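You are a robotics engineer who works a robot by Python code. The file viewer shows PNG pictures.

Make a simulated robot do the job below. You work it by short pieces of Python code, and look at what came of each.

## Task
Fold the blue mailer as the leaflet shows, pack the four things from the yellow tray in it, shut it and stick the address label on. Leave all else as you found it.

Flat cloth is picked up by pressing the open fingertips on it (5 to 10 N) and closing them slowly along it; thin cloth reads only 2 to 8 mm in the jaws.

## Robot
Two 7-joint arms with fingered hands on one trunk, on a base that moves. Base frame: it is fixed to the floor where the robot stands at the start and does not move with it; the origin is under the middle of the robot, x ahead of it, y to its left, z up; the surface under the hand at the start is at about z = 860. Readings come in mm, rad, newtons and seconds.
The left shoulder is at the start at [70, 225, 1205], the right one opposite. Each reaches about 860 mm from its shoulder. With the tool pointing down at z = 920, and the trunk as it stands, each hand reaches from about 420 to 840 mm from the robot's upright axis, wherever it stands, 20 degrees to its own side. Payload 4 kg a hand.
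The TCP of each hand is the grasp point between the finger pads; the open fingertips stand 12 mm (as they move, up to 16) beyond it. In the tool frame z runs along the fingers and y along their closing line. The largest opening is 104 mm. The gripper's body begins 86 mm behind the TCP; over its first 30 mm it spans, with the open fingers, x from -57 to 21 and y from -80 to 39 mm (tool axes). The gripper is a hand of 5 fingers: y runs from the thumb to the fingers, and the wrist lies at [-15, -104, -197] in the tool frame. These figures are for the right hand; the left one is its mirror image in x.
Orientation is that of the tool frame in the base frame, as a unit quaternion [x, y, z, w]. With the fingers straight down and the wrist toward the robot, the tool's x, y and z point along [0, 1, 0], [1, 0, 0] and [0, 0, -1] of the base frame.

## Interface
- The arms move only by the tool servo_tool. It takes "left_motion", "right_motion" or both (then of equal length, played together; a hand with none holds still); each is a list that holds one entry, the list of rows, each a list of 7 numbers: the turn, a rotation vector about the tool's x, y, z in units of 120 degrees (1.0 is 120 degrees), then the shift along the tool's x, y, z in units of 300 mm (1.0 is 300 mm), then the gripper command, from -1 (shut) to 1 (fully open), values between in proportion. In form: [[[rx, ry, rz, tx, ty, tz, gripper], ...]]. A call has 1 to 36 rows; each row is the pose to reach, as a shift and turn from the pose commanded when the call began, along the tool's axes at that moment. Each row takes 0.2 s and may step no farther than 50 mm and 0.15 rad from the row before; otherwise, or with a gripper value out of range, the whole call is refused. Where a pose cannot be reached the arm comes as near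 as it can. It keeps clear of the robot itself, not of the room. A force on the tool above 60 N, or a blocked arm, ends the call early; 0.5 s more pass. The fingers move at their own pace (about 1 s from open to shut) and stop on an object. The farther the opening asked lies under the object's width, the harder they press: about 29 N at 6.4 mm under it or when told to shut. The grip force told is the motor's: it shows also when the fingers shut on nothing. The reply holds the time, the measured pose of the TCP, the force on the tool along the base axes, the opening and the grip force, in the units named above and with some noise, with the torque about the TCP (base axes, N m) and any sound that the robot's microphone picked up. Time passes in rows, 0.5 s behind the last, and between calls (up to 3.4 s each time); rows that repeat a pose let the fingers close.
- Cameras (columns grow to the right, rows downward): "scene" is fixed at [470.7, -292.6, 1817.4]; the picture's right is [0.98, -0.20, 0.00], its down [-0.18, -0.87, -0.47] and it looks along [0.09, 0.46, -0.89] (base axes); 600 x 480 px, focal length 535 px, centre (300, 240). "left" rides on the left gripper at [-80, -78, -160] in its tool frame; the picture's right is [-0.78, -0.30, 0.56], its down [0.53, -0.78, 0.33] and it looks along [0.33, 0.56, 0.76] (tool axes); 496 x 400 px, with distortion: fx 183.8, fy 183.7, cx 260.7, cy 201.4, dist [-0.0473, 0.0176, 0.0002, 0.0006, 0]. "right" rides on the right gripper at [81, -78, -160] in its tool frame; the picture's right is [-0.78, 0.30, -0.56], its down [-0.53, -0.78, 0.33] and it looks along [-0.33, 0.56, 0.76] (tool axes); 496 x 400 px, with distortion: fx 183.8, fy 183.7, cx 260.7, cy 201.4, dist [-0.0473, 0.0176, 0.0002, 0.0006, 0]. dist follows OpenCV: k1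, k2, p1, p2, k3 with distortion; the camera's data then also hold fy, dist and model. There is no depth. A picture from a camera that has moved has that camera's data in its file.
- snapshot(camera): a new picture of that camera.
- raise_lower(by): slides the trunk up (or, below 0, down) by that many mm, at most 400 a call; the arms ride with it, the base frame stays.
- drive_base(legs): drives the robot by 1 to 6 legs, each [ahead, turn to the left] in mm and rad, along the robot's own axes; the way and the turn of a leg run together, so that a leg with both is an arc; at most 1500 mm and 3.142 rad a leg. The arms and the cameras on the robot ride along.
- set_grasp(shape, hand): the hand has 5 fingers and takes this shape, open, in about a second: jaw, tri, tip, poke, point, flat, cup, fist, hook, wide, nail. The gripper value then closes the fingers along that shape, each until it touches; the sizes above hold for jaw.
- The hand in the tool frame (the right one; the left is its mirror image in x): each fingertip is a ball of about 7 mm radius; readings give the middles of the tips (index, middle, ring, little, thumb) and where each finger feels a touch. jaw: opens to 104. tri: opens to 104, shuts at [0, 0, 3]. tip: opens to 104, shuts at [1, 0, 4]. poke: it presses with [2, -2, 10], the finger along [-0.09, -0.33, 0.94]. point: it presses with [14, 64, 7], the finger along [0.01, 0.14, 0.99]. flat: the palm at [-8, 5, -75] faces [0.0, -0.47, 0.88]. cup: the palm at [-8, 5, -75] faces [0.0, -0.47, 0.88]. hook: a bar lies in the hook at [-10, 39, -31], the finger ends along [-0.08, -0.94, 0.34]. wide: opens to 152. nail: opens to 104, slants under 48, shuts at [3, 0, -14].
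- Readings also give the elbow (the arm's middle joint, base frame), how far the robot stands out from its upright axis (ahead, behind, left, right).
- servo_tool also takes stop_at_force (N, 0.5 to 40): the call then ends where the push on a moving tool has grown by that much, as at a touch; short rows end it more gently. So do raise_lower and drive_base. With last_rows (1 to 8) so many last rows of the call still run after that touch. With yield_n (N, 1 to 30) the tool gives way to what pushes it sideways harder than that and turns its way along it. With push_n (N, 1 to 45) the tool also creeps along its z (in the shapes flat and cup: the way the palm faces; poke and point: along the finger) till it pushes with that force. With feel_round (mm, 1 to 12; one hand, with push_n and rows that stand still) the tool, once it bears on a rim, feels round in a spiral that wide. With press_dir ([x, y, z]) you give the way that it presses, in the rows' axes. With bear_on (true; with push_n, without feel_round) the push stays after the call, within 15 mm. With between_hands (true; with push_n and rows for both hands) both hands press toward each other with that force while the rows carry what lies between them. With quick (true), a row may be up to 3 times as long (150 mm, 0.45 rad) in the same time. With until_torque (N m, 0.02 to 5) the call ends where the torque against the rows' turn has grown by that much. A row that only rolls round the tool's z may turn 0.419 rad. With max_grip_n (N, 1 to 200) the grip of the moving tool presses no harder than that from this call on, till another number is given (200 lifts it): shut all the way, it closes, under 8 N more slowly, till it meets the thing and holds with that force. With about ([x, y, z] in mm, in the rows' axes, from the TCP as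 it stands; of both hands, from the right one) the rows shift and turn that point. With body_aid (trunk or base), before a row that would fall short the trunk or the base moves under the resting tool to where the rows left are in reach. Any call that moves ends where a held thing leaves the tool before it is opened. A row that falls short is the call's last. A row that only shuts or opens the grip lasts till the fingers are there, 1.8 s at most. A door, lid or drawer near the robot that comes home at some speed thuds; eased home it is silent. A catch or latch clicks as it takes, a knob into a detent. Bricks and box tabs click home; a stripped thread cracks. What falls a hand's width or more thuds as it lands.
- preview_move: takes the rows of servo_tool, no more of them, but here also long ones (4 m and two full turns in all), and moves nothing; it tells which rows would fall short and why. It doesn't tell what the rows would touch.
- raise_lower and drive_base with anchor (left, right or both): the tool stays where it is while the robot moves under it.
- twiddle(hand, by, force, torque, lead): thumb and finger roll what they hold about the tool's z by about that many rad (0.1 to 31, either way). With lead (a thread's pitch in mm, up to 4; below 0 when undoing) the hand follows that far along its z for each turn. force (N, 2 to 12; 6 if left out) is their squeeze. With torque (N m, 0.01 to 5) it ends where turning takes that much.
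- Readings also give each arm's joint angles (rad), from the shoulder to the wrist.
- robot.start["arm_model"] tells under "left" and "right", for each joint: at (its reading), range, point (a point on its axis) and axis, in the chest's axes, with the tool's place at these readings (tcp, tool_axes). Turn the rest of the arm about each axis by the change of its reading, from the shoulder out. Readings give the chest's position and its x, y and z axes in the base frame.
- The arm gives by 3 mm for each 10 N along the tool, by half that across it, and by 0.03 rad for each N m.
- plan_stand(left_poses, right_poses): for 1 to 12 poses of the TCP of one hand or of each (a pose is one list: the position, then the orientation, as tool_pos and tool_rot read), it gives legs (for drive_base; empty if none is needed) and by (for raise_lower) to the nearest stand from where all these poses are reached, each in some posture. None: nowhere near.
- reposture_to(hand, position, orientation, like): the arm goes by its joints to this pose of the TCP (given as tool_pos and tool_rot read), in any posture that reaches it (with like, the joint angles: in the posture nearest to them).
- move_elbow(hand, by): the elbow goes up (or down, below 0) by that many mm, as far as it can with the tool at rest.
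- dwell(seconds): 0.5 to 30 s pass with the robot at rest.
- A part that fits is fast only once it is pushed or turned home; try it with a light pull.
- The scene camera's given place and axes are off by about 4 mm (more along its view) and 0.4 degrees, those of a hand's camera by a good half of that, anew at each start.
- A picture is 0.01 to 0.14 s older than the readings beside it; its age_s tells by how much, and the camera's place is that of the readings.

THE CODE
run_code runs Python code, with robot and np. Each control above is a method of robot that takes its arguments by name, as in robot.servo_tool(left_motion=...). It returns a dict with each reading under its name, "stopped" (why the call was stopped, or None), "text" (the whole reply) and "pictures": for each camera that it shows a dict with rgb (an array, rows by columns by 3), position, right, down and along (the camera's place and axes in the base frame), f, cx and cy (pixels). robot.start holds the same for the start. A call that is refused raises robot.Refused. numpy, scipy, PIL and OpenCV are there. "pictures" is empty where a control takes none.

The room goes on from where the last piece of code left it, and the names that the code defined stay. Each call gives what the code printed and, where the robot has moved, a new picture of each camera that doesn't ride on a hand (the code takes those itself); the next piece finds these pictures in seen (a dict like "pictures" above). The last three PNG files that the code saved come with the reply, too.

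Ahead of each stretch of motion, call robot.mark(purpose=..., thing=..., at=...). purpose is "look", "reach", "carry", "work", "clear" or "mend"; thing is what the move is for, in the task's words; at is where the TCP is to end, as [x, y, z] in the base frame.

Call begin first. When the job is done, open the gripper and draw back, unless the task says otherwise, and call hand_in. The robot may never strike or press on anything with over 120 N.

Request:
begin()

```text
The code runs in /workdir/runs/start0.
time_s: 0.0
left_tool_pos: [481.8, 384.1, 1102.5]
left_tool_rot: [0.707, 0.707, 0.0, -0.001]
left_force: [-0.3, 1.7, -1.3]
left_torque: [-0.04, -0.01, 0.01]
left_gripper_width: 103.5
left_grasp_force: 0.0
left_shape: jaw
left_fingertips: [[-6.1, 57.6, 2.8], [10.9, 59.4, 3.8], [27.8, 60.6, 0.0], [43.0, 56.8, -19.1], [0.4, -59.3, 1.7]]
left_joint angles: [0.635, 1.11, -0.059, 2.056, 1.129, -1.723, 0.463]
left_elbow: [172.5, 518.2, 1097.2]
right_tool_pos: [610.0, -9.6, 1094.6]
right_tool_rot: [0.707, 0.708, 0.001, 0.0]
right_force: [0.7, 0.2, 0.4]
right_torque: [0.0, -0.03, -0.02]
right_gripper_width: 103.6
right_grasp_force: 0.0
right_shape: jaw
right_fingertips: [[5.8, 58.4, 3.4], [-11.5, 60.0, 4.5], [-27.5, 59.2, -0.4], [-42.4, 57.1, -18.8], [0.1, -59.0, 1.7]]
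right_joint angles: [1.466, 0.258, -1.157, 1.539, 0.84, -1.686, 1.082]
right_elbow: [392.1, -290.5, 1180.8]
trunk travel left (down, up): [-700.0, 240.0]
robot x, y, heading: [1.3, -2.7, -0.004]
stands out: [687.0, 270.0, 599.0, 364.0]
chest position: [0.2, 0.3, 1204.8]
chest axes: [[1.0, 0.0, -0.0002], [0.0, 1.0, -0.0002], [0.0002, 0.0002, 1.0]]
at 0 s; pictures: scene
```

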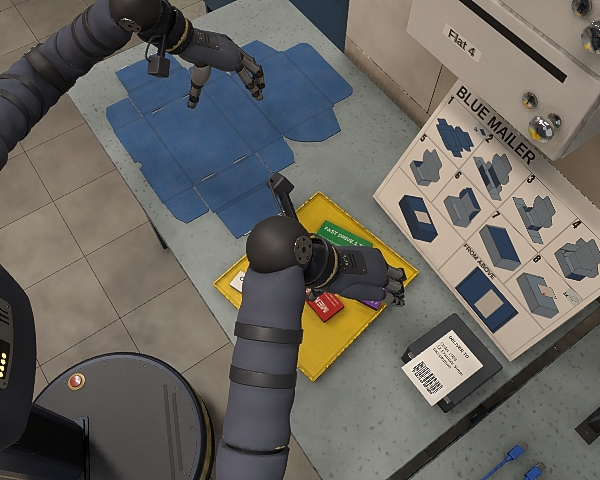

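```python
from PIL import Image
import numpy as np, cv2, json
print(robot.start.keys())
for c in ['scene','left','right']:
    r=robot.snapshot(camera=c)
    p=r['pictures'][c]
    print(c,{k:v for k,v in p.items() if k!='rgb'})
    im=Image.fromarray(p['rgb']); im=im.resize((im.width*2,im.height*2),Image.LANCZOS); im.save(f'{c}0.png')
    globals()['P0_'+c]=p
print(r['text'])
print(robot.start['arm_model'])
```

```text
dict_keys(['stopped', 'text', 'time_s', 'left_tool_pos', 'left_tool_rot', 'left_force', 'left_torque', 'left_gripper_width', 'left_grasp_force', 'left_shape', 'left_fingertips', 'left_joint angles', 'left_elbow', 'right_tool_pos', 'right_tool_rot', 'right_force', 'right_torque', 'right_gripper_width', 'right_grasp_force', 'right_shape', 'right_fingertips', 'right_joint angles', 'right_elbow', 'trunk travel left (down, up)', 'robot x, y, heading', 'stands out', 'chest position', 'chest axes', 'pictures', 'arm_model'])
scene {'position': array([ 470.7, -292.6, 1817.4]), 'right': array([ 0.9798, -0.2002,  0.    ]), 'down': array([-0.1772, -0.8674, -0.465 ]), 'along': array([ 0.0931,  0.4556, -0.8853]), 'f': 534.6, 'cx': 300.0, 'cy': 240.0, 'age_s': 0.051}
left {'position': array([ 403.8,  304.5, 1261.6]), 'right': array([-0.295 , -0.7771, -0.556 ]), 'down': array([-0.7774,  0.5335, -0.3332]), 'along': array([ 0.5555,  0.334 , -0.7615]), 'f': 183.8, 'cx': 260.7, 'cy': 201.4, 'fy': 183.7, 'dist': array([-0.0473,  0.0176,  0.0002,  0.0006,  0.    ]), 'model': 'radial', 'age_s': 0.02}
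right {'position': array([ 533.6,   70.7, 1255.2]), 'right': array([ 0.2969, -0.7759,  0.5567]), 'down': array([-0.7769, -0.5352, -0.3318]), 'along': array([ 0.5553, -0.334 , -0.7617]), 'f': 183.8, 'cx': 260.7, 'cy': 201.4, 'fy': 183.7, 'dist': array([-0.0473,  0.0176,  0.0002,  0.0006,  0.    ]), 'model': 'radial', 'age_s': 0.041}
taken
{'left': {'at': [0.63565, 1.11073, -0.05882, 2.05652, 1.12975, -1.72334, 0.46304], 'range': [[-1.15192, 2.96706], [-0.40143, 2.56563], [-2.56563, 2.56563], [0.03491, 2.51327], [-2.86234, 2.86234], [-2.00713, 2.00713], [-3.00197, 3.00197]], 'point': [[69.8, 154.8, 0.1], [69.8, 224.8, 0.1], [95.9, 313.5, -35.2], [173.5, 520.0, -106.7], [246.9, 491.8, -43.1], [376.5, 398.7, 94.7], [409.6, 398.8, 50.8]], 'axis': [[0.0, -1.0, -0.0002], [0.8046, -0.0001, 0.5939], [-0.2637, -0.8961, 0.3571], [0.484, -0.4432, -0.7546], [-0.6148, 0.4414, -0.6536], [-0.3566, -0.8947, -0.2689], [-0.6019, -0.0001, 0.7986]], 'slides': [False, False, False, False, False, False, False], 'tcp': [481.0, 383.8, -102.5], 'tool_axes': [[-0.0001, 1.0, 0.0001], [1.0, 0.0001, 0.0001], [0.0001, 0.0001, -1.0]]}, 'right': {'at': [1.46573, 0.25744, -1.15646, 1.54008, 0.8395, -1.68669, 1.0821], 'range': [[-1.15192, 2.96706], [-0.40143, 2.56563], [-2.56563, 2.56563], [0.03491, 2.51327], [-2.86234, 2.86234], [-2.00713, 2.00713], [-3.00197, 3.00197]], 'point': [[69.8, -155.2, 0.1], [69.8, -225.2, 0.0], [165.0, -250.4, -10.0], [392.6, -291.5, -25.9], [441.8, -210.2, 8.8], [505.7, -25.3, 87.4], [538.8, -25.3, 43.5]], 'axis': [[0.0, -1.0, -0.0002], [-0.1048, 0.0002, -0.9945], [0.9617, -0.2546, -0.1013], [-0.0061, -0.3895, 0.921], [0.3034, 0.8769, 0.3728], [0.7052, -0.4698, 0.5311], [0.6014, -0.0004, -0.7989]], 'slides': [False, False, False, False, False, False, False], 'tcp': [610.1, -10.4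, -109.9], 'tool_axes': [[0.0005, 1.0, -0.0001], [1.0, -0.0005, -0.0005], [-0.0005, -0.0001, -1.0]]}}
at 0 s; pictures: scene0.png, left0.png, right0.png
```

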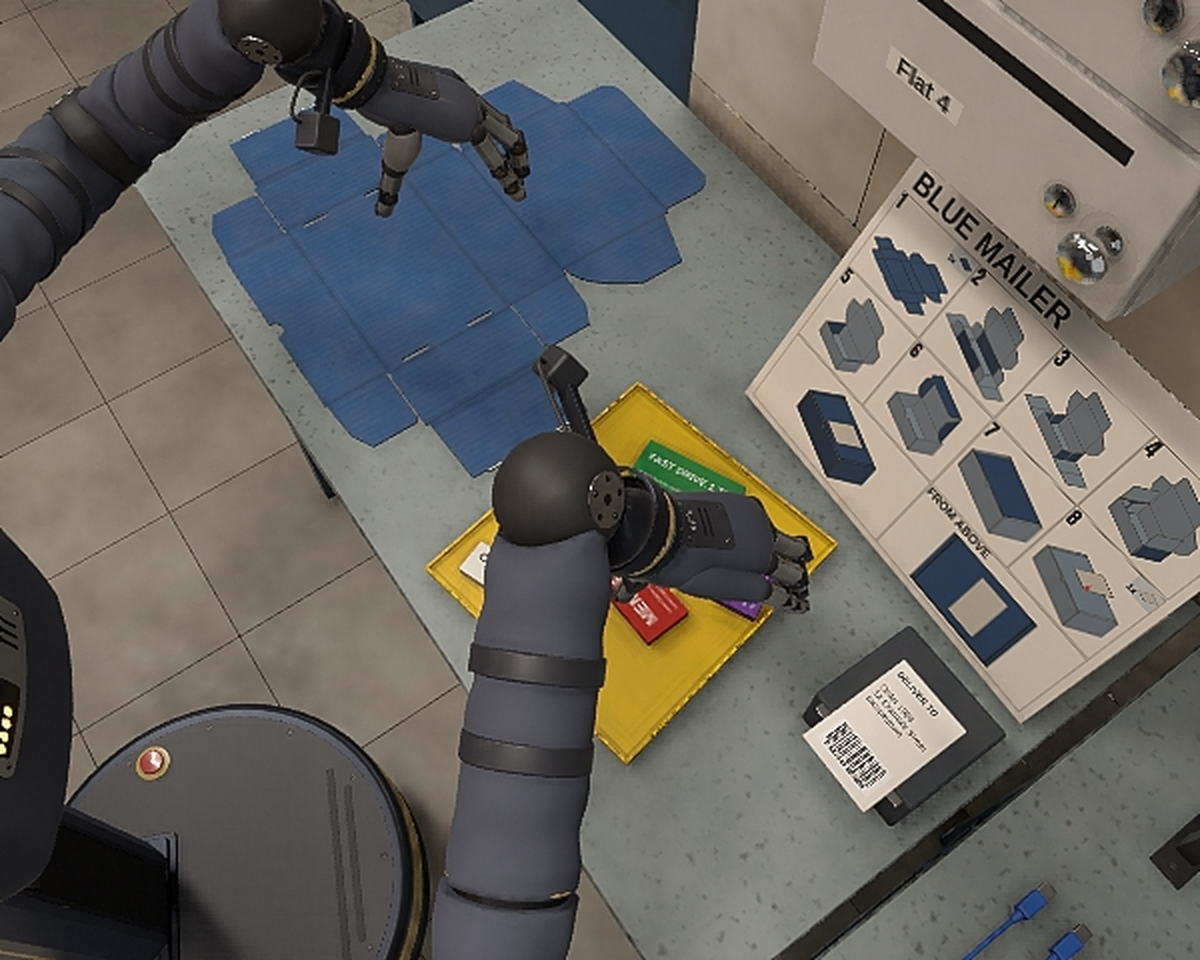

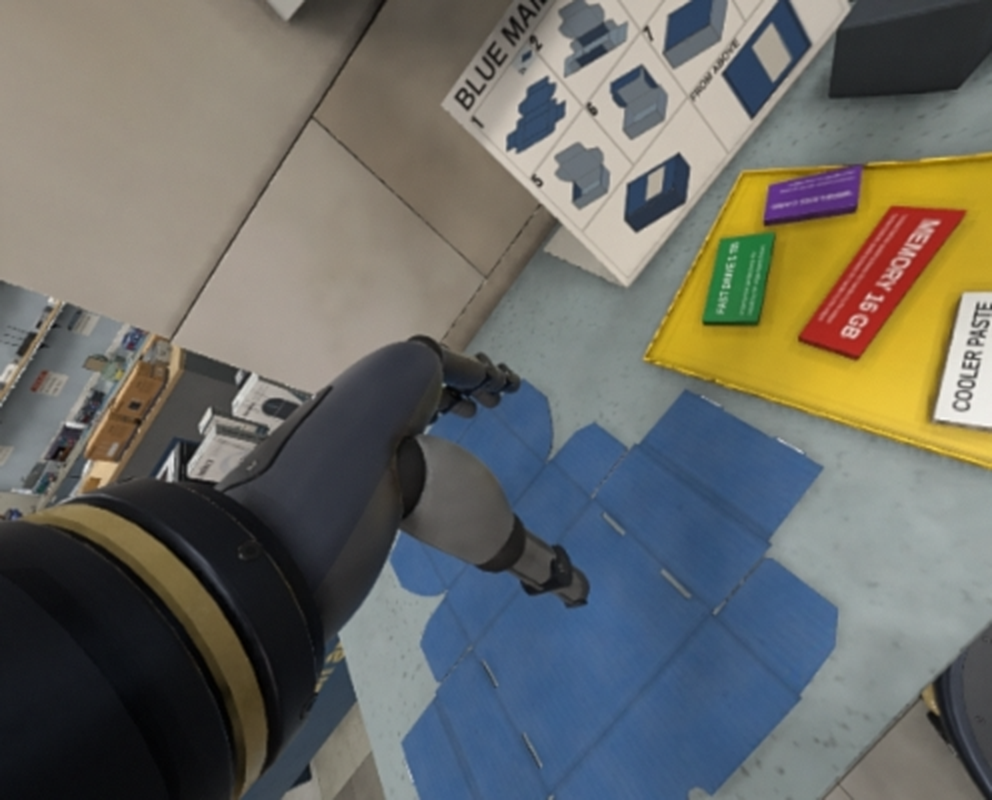

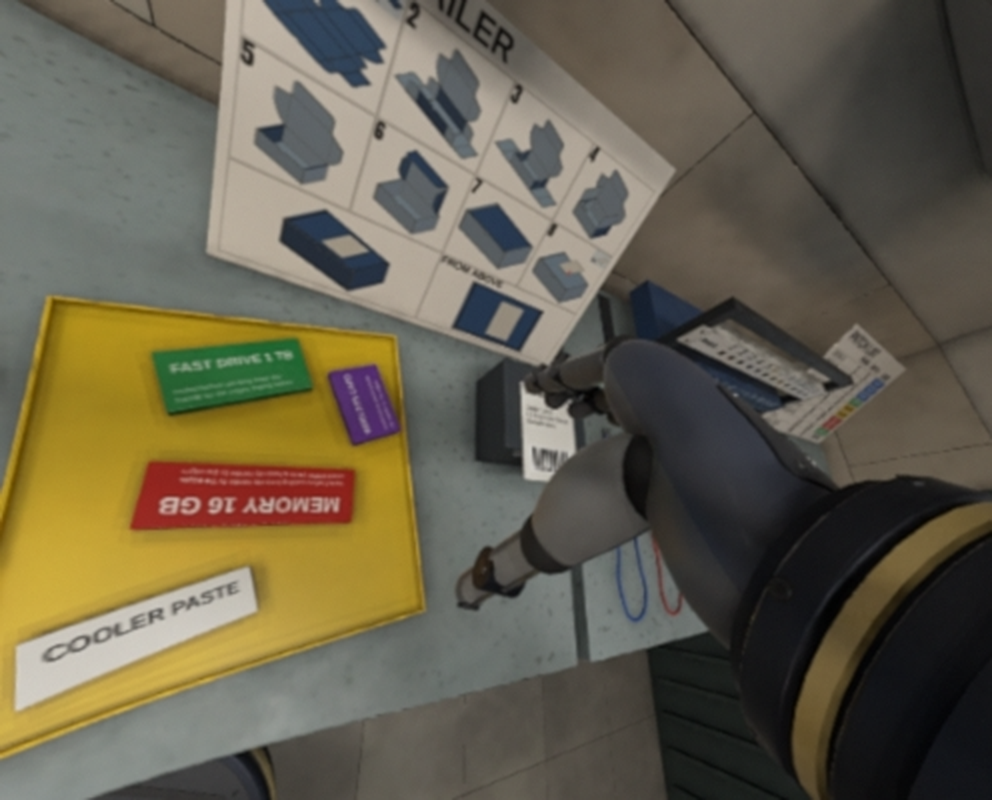

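```python
from scipy.spatial.transform import Rotation as Rot
def proj(p,X):
    X=np.atleast_2d(np.array(X,float))-p['position']
    x=X@p['right'];y=X@p['down'];z=X@p['along']
    z=np.where(z<1e-3,1e-3,z)
    x=x/z;y=y/z
    if 'dist' in p:
        k1,k2,p1,p2,k3=p['dist'];r2=x*x+y*y
        f=1+k1*r2+k2*r2*r2
        x,y=x*f+2*p1*x*y+p2*(r2+2*x*x),y*f+p1*(r2+2*y*y)+2*p2*x*y
    return np.stack([p['cx']+p['f']*x,p['cy']+p.get('fy',p['f'])*y],-1)
def ray(p,u,v):
    if 'dist' in p:
        K=np.array([[p['f'],0,p['cx']],[0,p['fy'],p['cy']],[0,0,1]])
        x,y=cv2.undistortPointsIter(np.array([[[u,v]]],float),K,np.array(p['dist']),None,None,(3,50,1e-9))[0,0]
    else: x,y=(u-p['cx'])/p['f'],(v-p['cy'])/p['f']
    d=p['along']+x*p['right']+y*p['down']
    return d/np.linalg.norm(d)
def hit(p,u,v,z=860):
    d=ray(p,u,v);t=(z-p['position'][2])/d[2];return p['position']+t*d
def tri(obs):
    A=np.zeros((3,3));b=np.zeros(3)
    for p,u,v in obs:
        d=ray(p,u,v);M=np.eye(3)-np.outer(d,d);A+=M;b+=M@p['position']
    X=np.linalg.solve(A,b)
    return X,[np.round(proj(p,X)[0]-[u,v],1) for p,u,v in obs]
def planeview(p,O,U,V,w,h,s):
    # image with col along U, row along V
    a,b=np.meshgrid(np.arange(int(w*s))/s,np.arange(int(h*s))/s)
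    X=np.array(O)+a.reshape(-1,1)*np.array(U)+b.reshape(-1,1)*np.array(V)
    uv=proj(p,X).astype(np.float32).reshape(a.shape+(2,))
    return cv2.remap(p['rgb'],uv[...,0],uv[...,1],cv2.INTER_CUBIC)
def top(p,x0,x1,y0,y1,z=860,s=2,grid=50):
    im=planeview(p,[x1,y1,z],[0,-1,0],[-1,0,0],y1-y0,x1-x0,s).copy()
    if grid:
        for x in range(int(np.ceil(x0/grid))*grid,int(x1)+1,grid):
            r=int((x1-x)*s);cv2.line(im,(0,r),(12,r),(255,255,0),1);cv2.putText(im,str(x),(14,r+4),0,0.4,(255,255,0),1)
            for y in range(int(np.ceil(y0/grid))*grid,int(y1)+1,grid):
                cv2.circle(im,(int((y1-y)*s),r),1,(255,255,0),-1)
        for y in range(int(np.ceil(y0/grid))*grid,int(y1)+1,grid):
            c=int((y1-y)*s);cv2.line(im,(c,0),(c,12),(255,255,0),1);cv2.putText(im,str(y),(c-12,24),0,0.4,(255,255,0),1)
    return im
def save(im,n): Image.fromarray(im).save(n)
def crop(p,u0,v0,u1,v1,s,n=None):
    im=cv2.resize(p['rgb'][v0:v1,u0:u1],None,fx=s,fy=s,interpolation=cv2.INTER_CUBIC)
    if n: save(im,n)
    return im
# average multiple snapshots for less grain
def avg(c,n=8):
    ps=[robot.snapshot(camera=c)['pictures'][c] for i in range(n)]
    p=dict(ps[0]);p['rgb']=np.mean([q['rgb'] for q in ps],0).round().astype(np.uint8);
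    for k in ['position','right','down','along']: p[k]=np.mean([q[k] for q in ps],0)
    return p
S0=avg('scene');L0=avg('left');R0=avg('right')
save(top(S0,250,1000,-400,750,s=1.2),'top.png')
src=np.float32([[460,79],[660,245],[511,361],[373,197]])
dst=np.float32([[0,0],[1400,0],[1400,1000],[0,1000]])
save(cv2.warpPerspective(S0['rgb'],cv2.getPerspectiveTransform(src,dst),(1400,1000),flags=cv2.INTER_CUBIC),'leaf.png')
src=np.float32([[117,-50],[338,84],[272,184],[104,125]])
save(cv2.warpPerspective(R0['rgb'],cv2.getPerspectiveTransform(src,dst),(1400,1000),flags=cv2.INTER_CUBIC),'leaf2.png')
```

```text
at 0 s; pictures: top.png, leaf.png, leaf2.png
```

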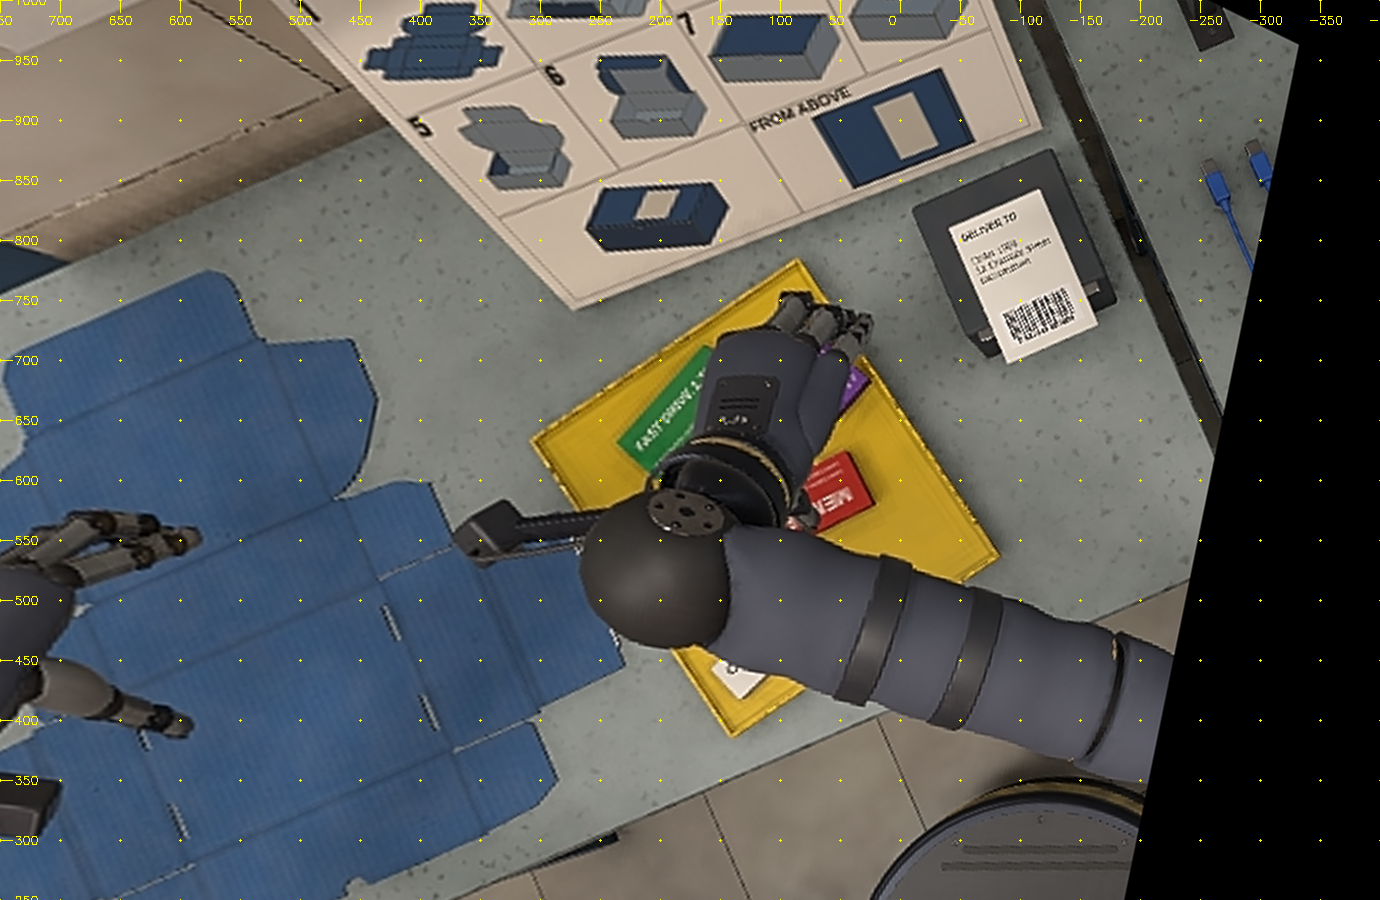

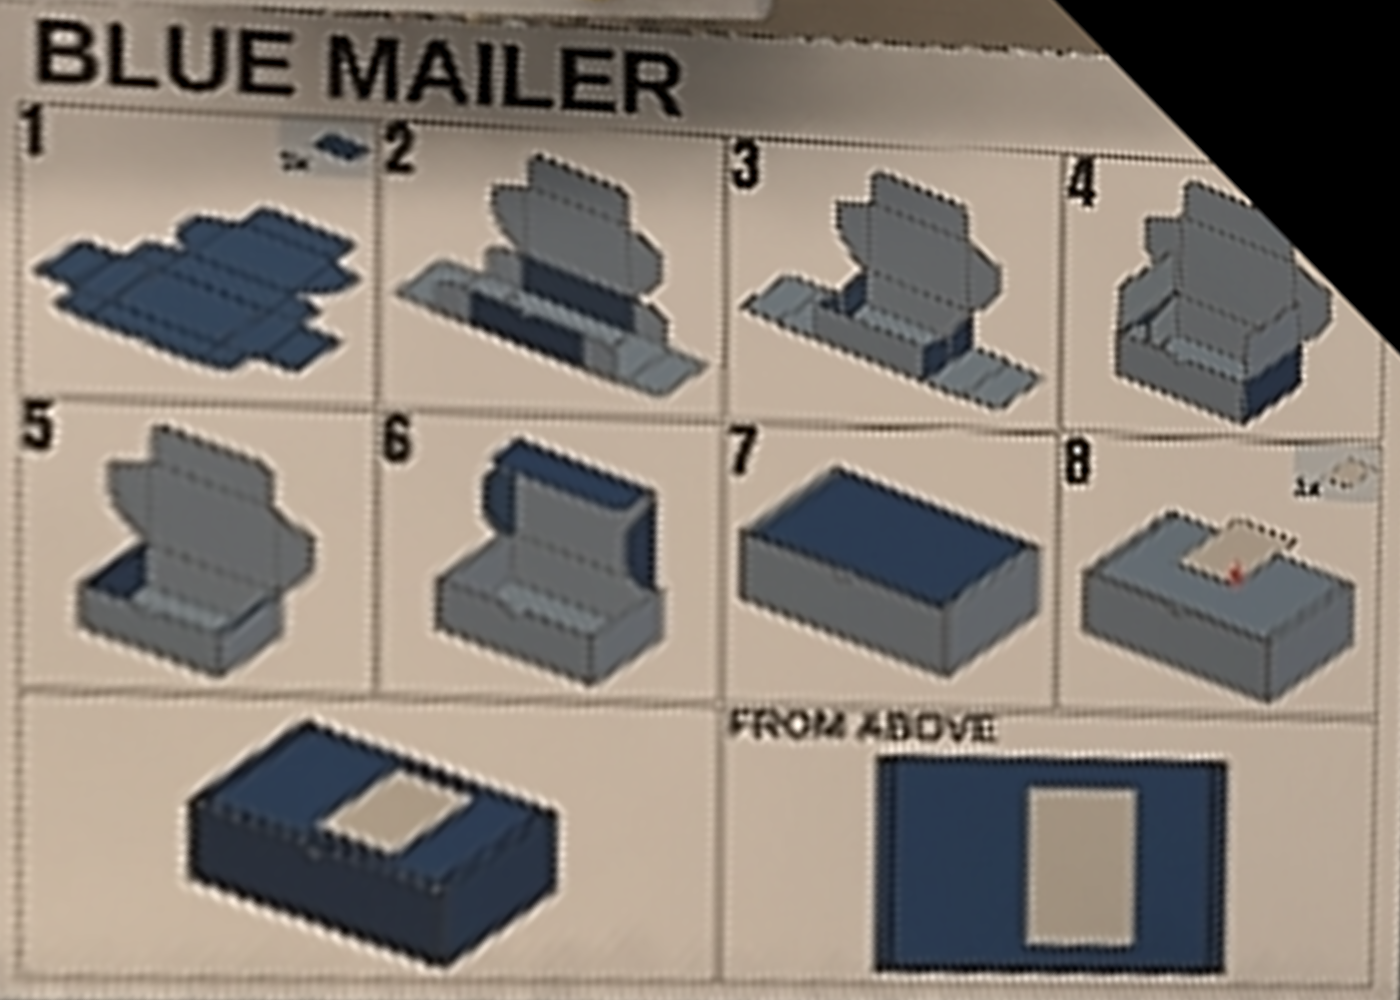

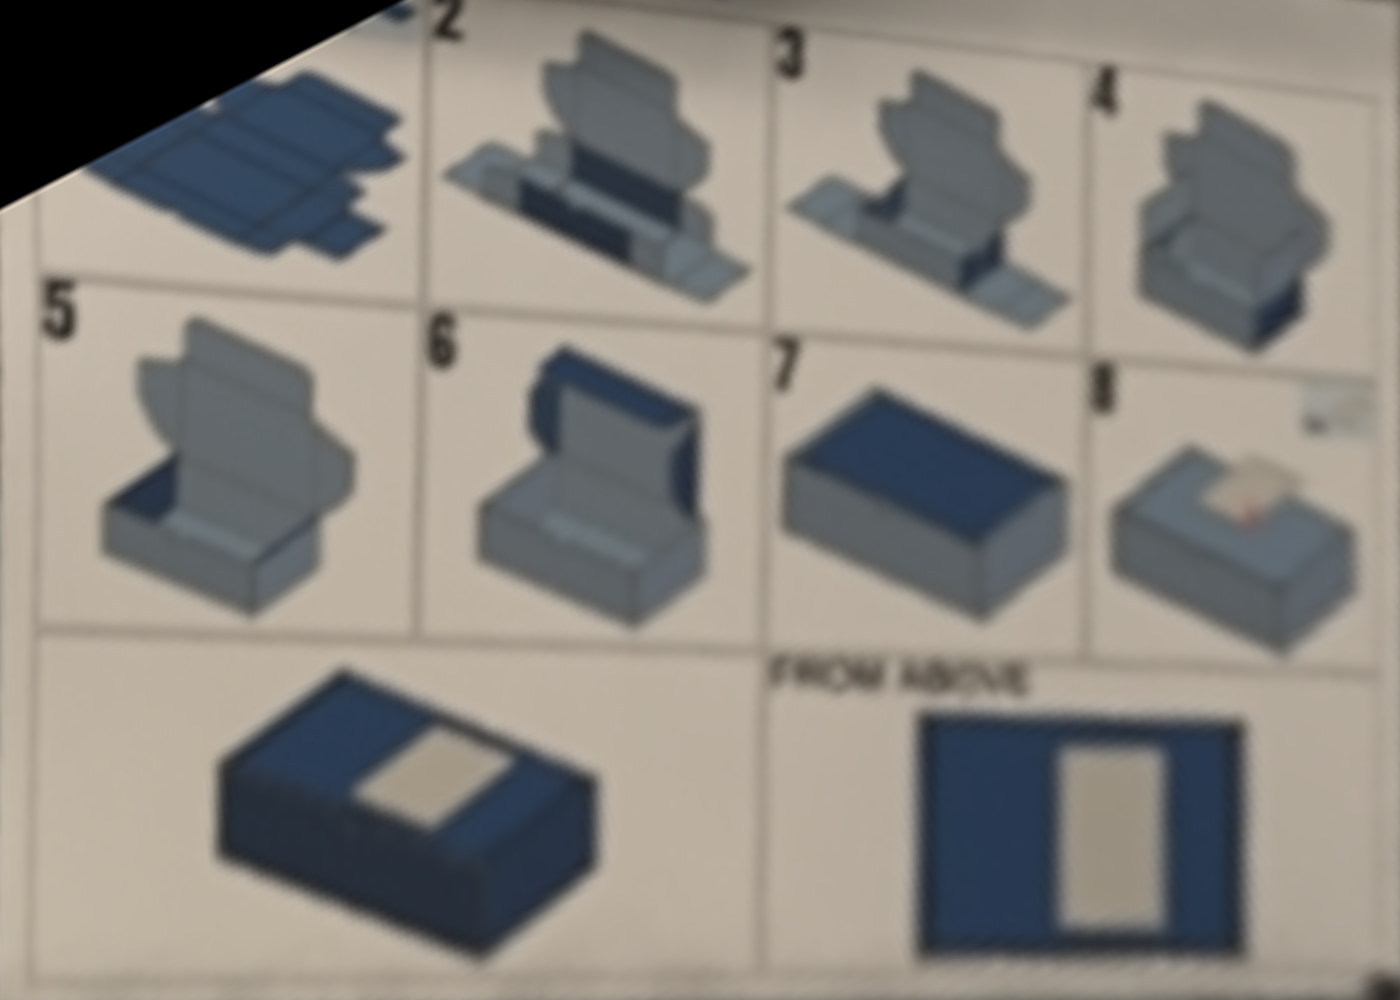

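```python
save(top(S0,120,820,180,900,z=860,s=1.7),'top.png')
save(top(L0,120,820,180,900,z=860,s=1.7),'topL.png')
crop(S0,90,20,370,260,5,'c.png')
```

```text
at 0 s; pictures: top.png, topL.png, c.png
```

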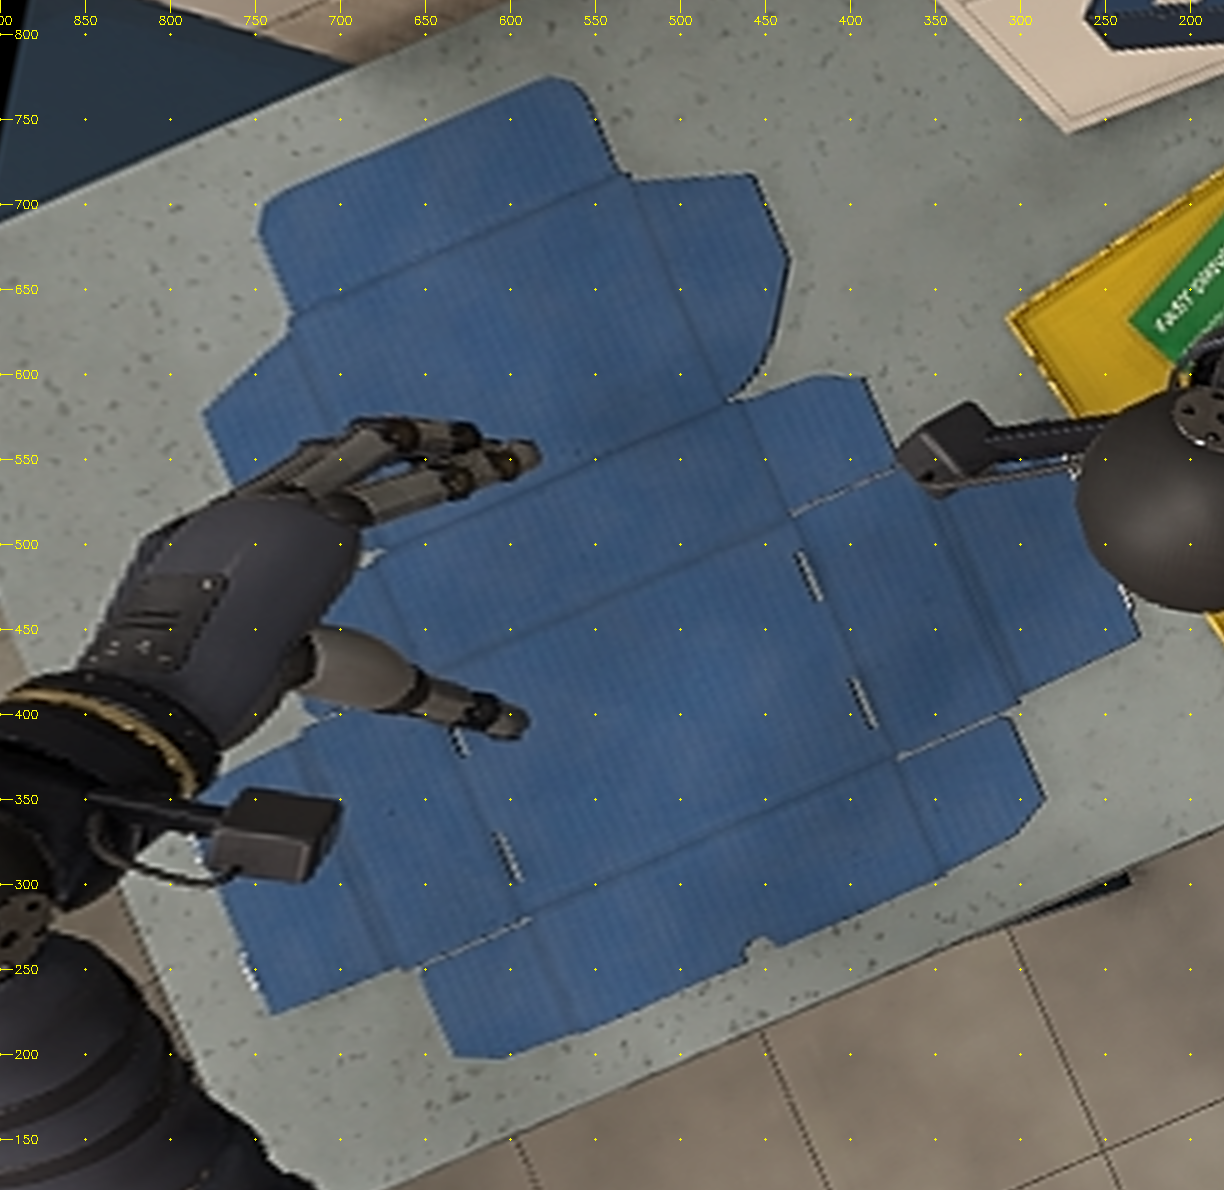

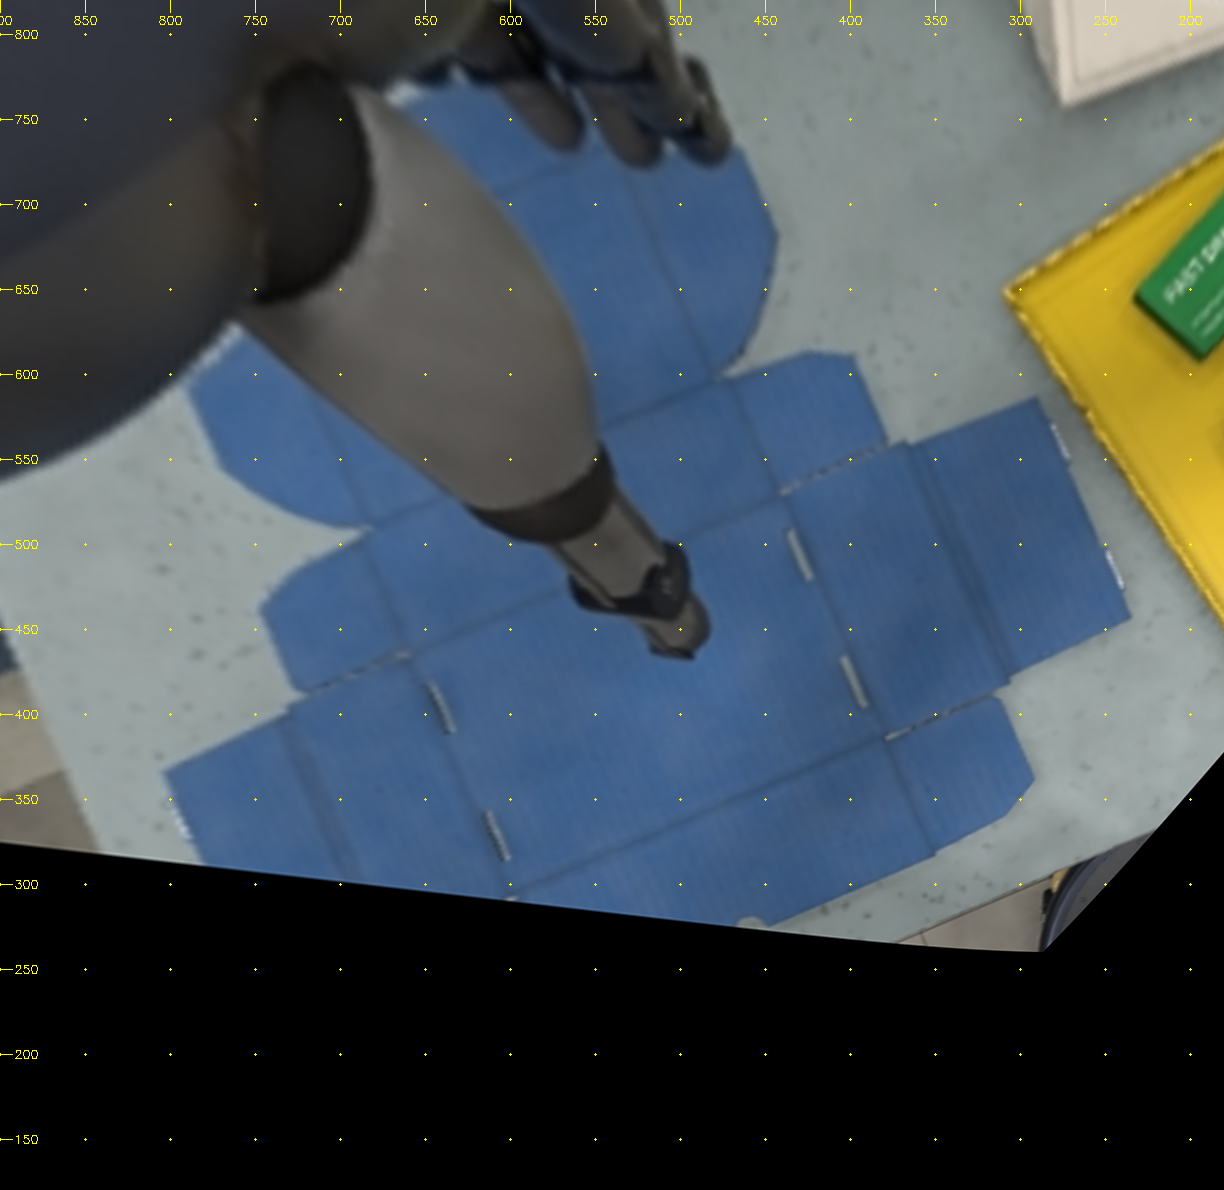

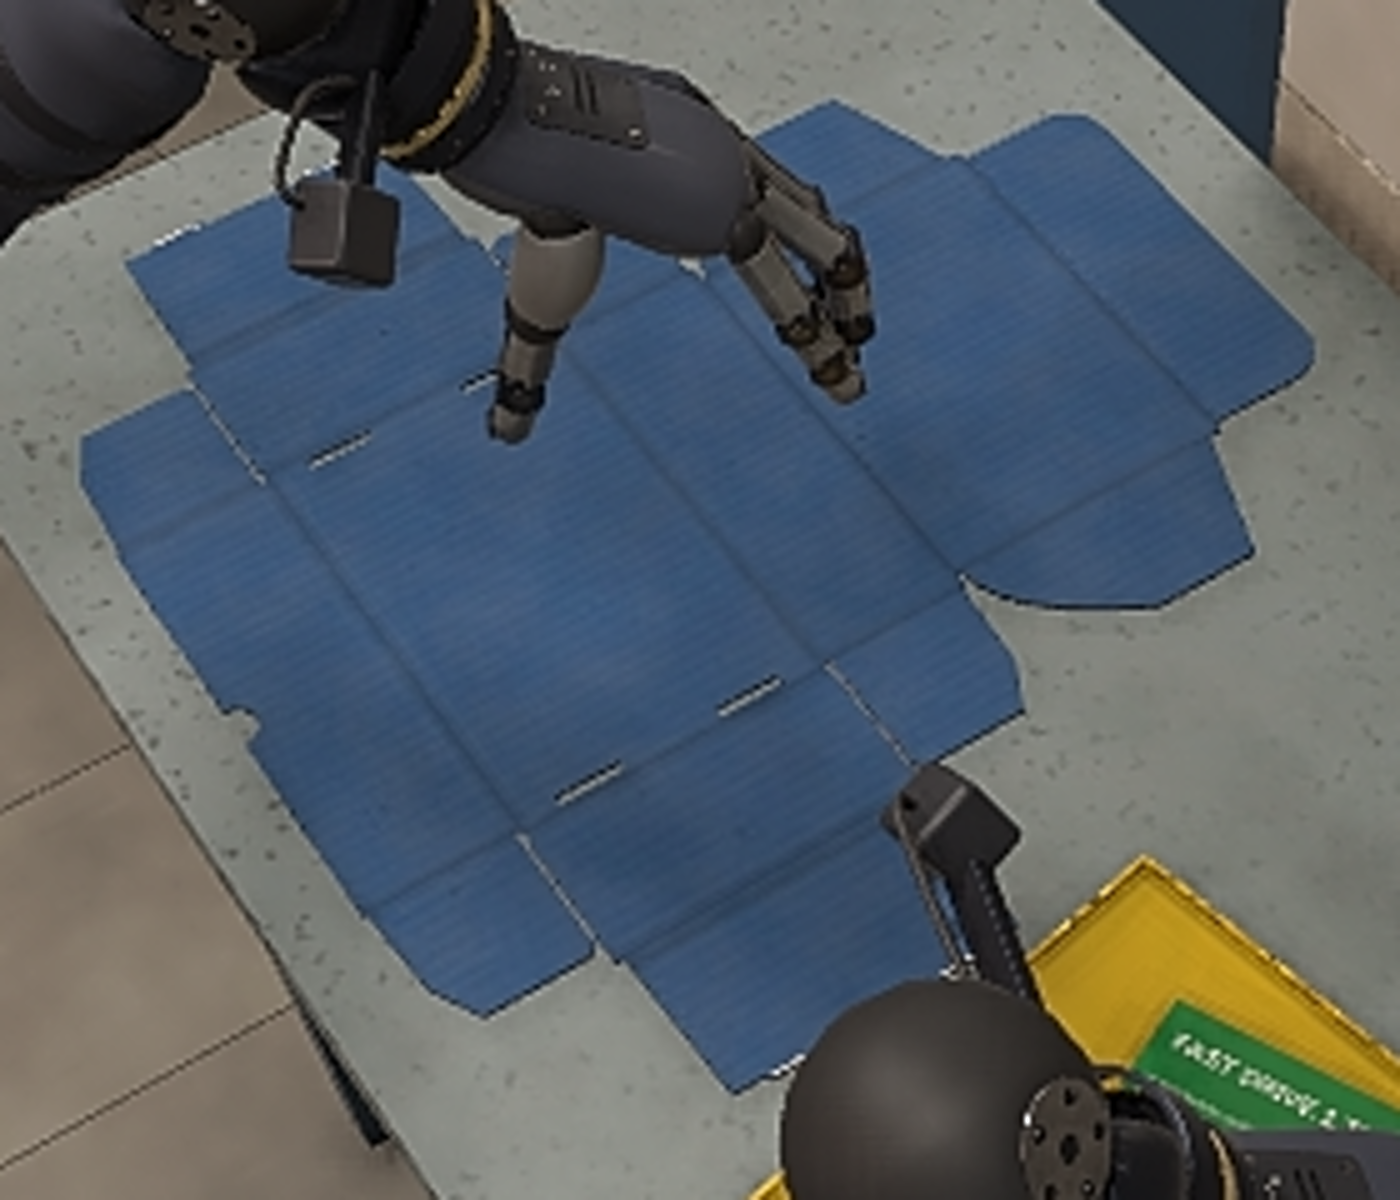

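```python
def btop(p,C,th,u0,u1,v0,v1,z=862,s=2,grid=50):
    U=np.array([np.cos(th),np.sin(th),0]);V=np.array([-np.sin(th),np.cos(th),0])
    O=np.array([C[0],C[1],z])+u1*U+v1*V
    im=planeview(p,O,-V,-U,v1-v0,u1-u0,s).copy()
    if grid:
        for x in range(int(np.ceil(u0/grid))*grid,int(u1)+1,grid):
            r=int((u1-x)*s);cv2.putText(im,str(x),(2,r+4),0,0.4,(255,255,0),1)
            for y in range(int(np.ceil(v0/grid))*grid,int(v1)+1,grid):
                cv2.circle(im,(int((v1-y)*s),r),1,(255,255,0),-1)
        for y in range(int(np.ceil(v0/grid))*grid,int(v1)+1,grid):
            c=int((v1-y)*s);cv2.putText(im,str(y),(c-12,14),0,0.4,(255,255,0),1)
    return im
th=np.radians(23.7)
save(btop(S0,[398,510],th,-200,420,-320,380,s=2),'a.png')
save(btop(L0,[409,516],th,-200,420,-320,380,s=2),'b.png')
save(top(R0,350,850,-250,350,z=862,s=2),'c.png')
```

```text
at 0 s; pictures: a.png, b.png, c.png
```

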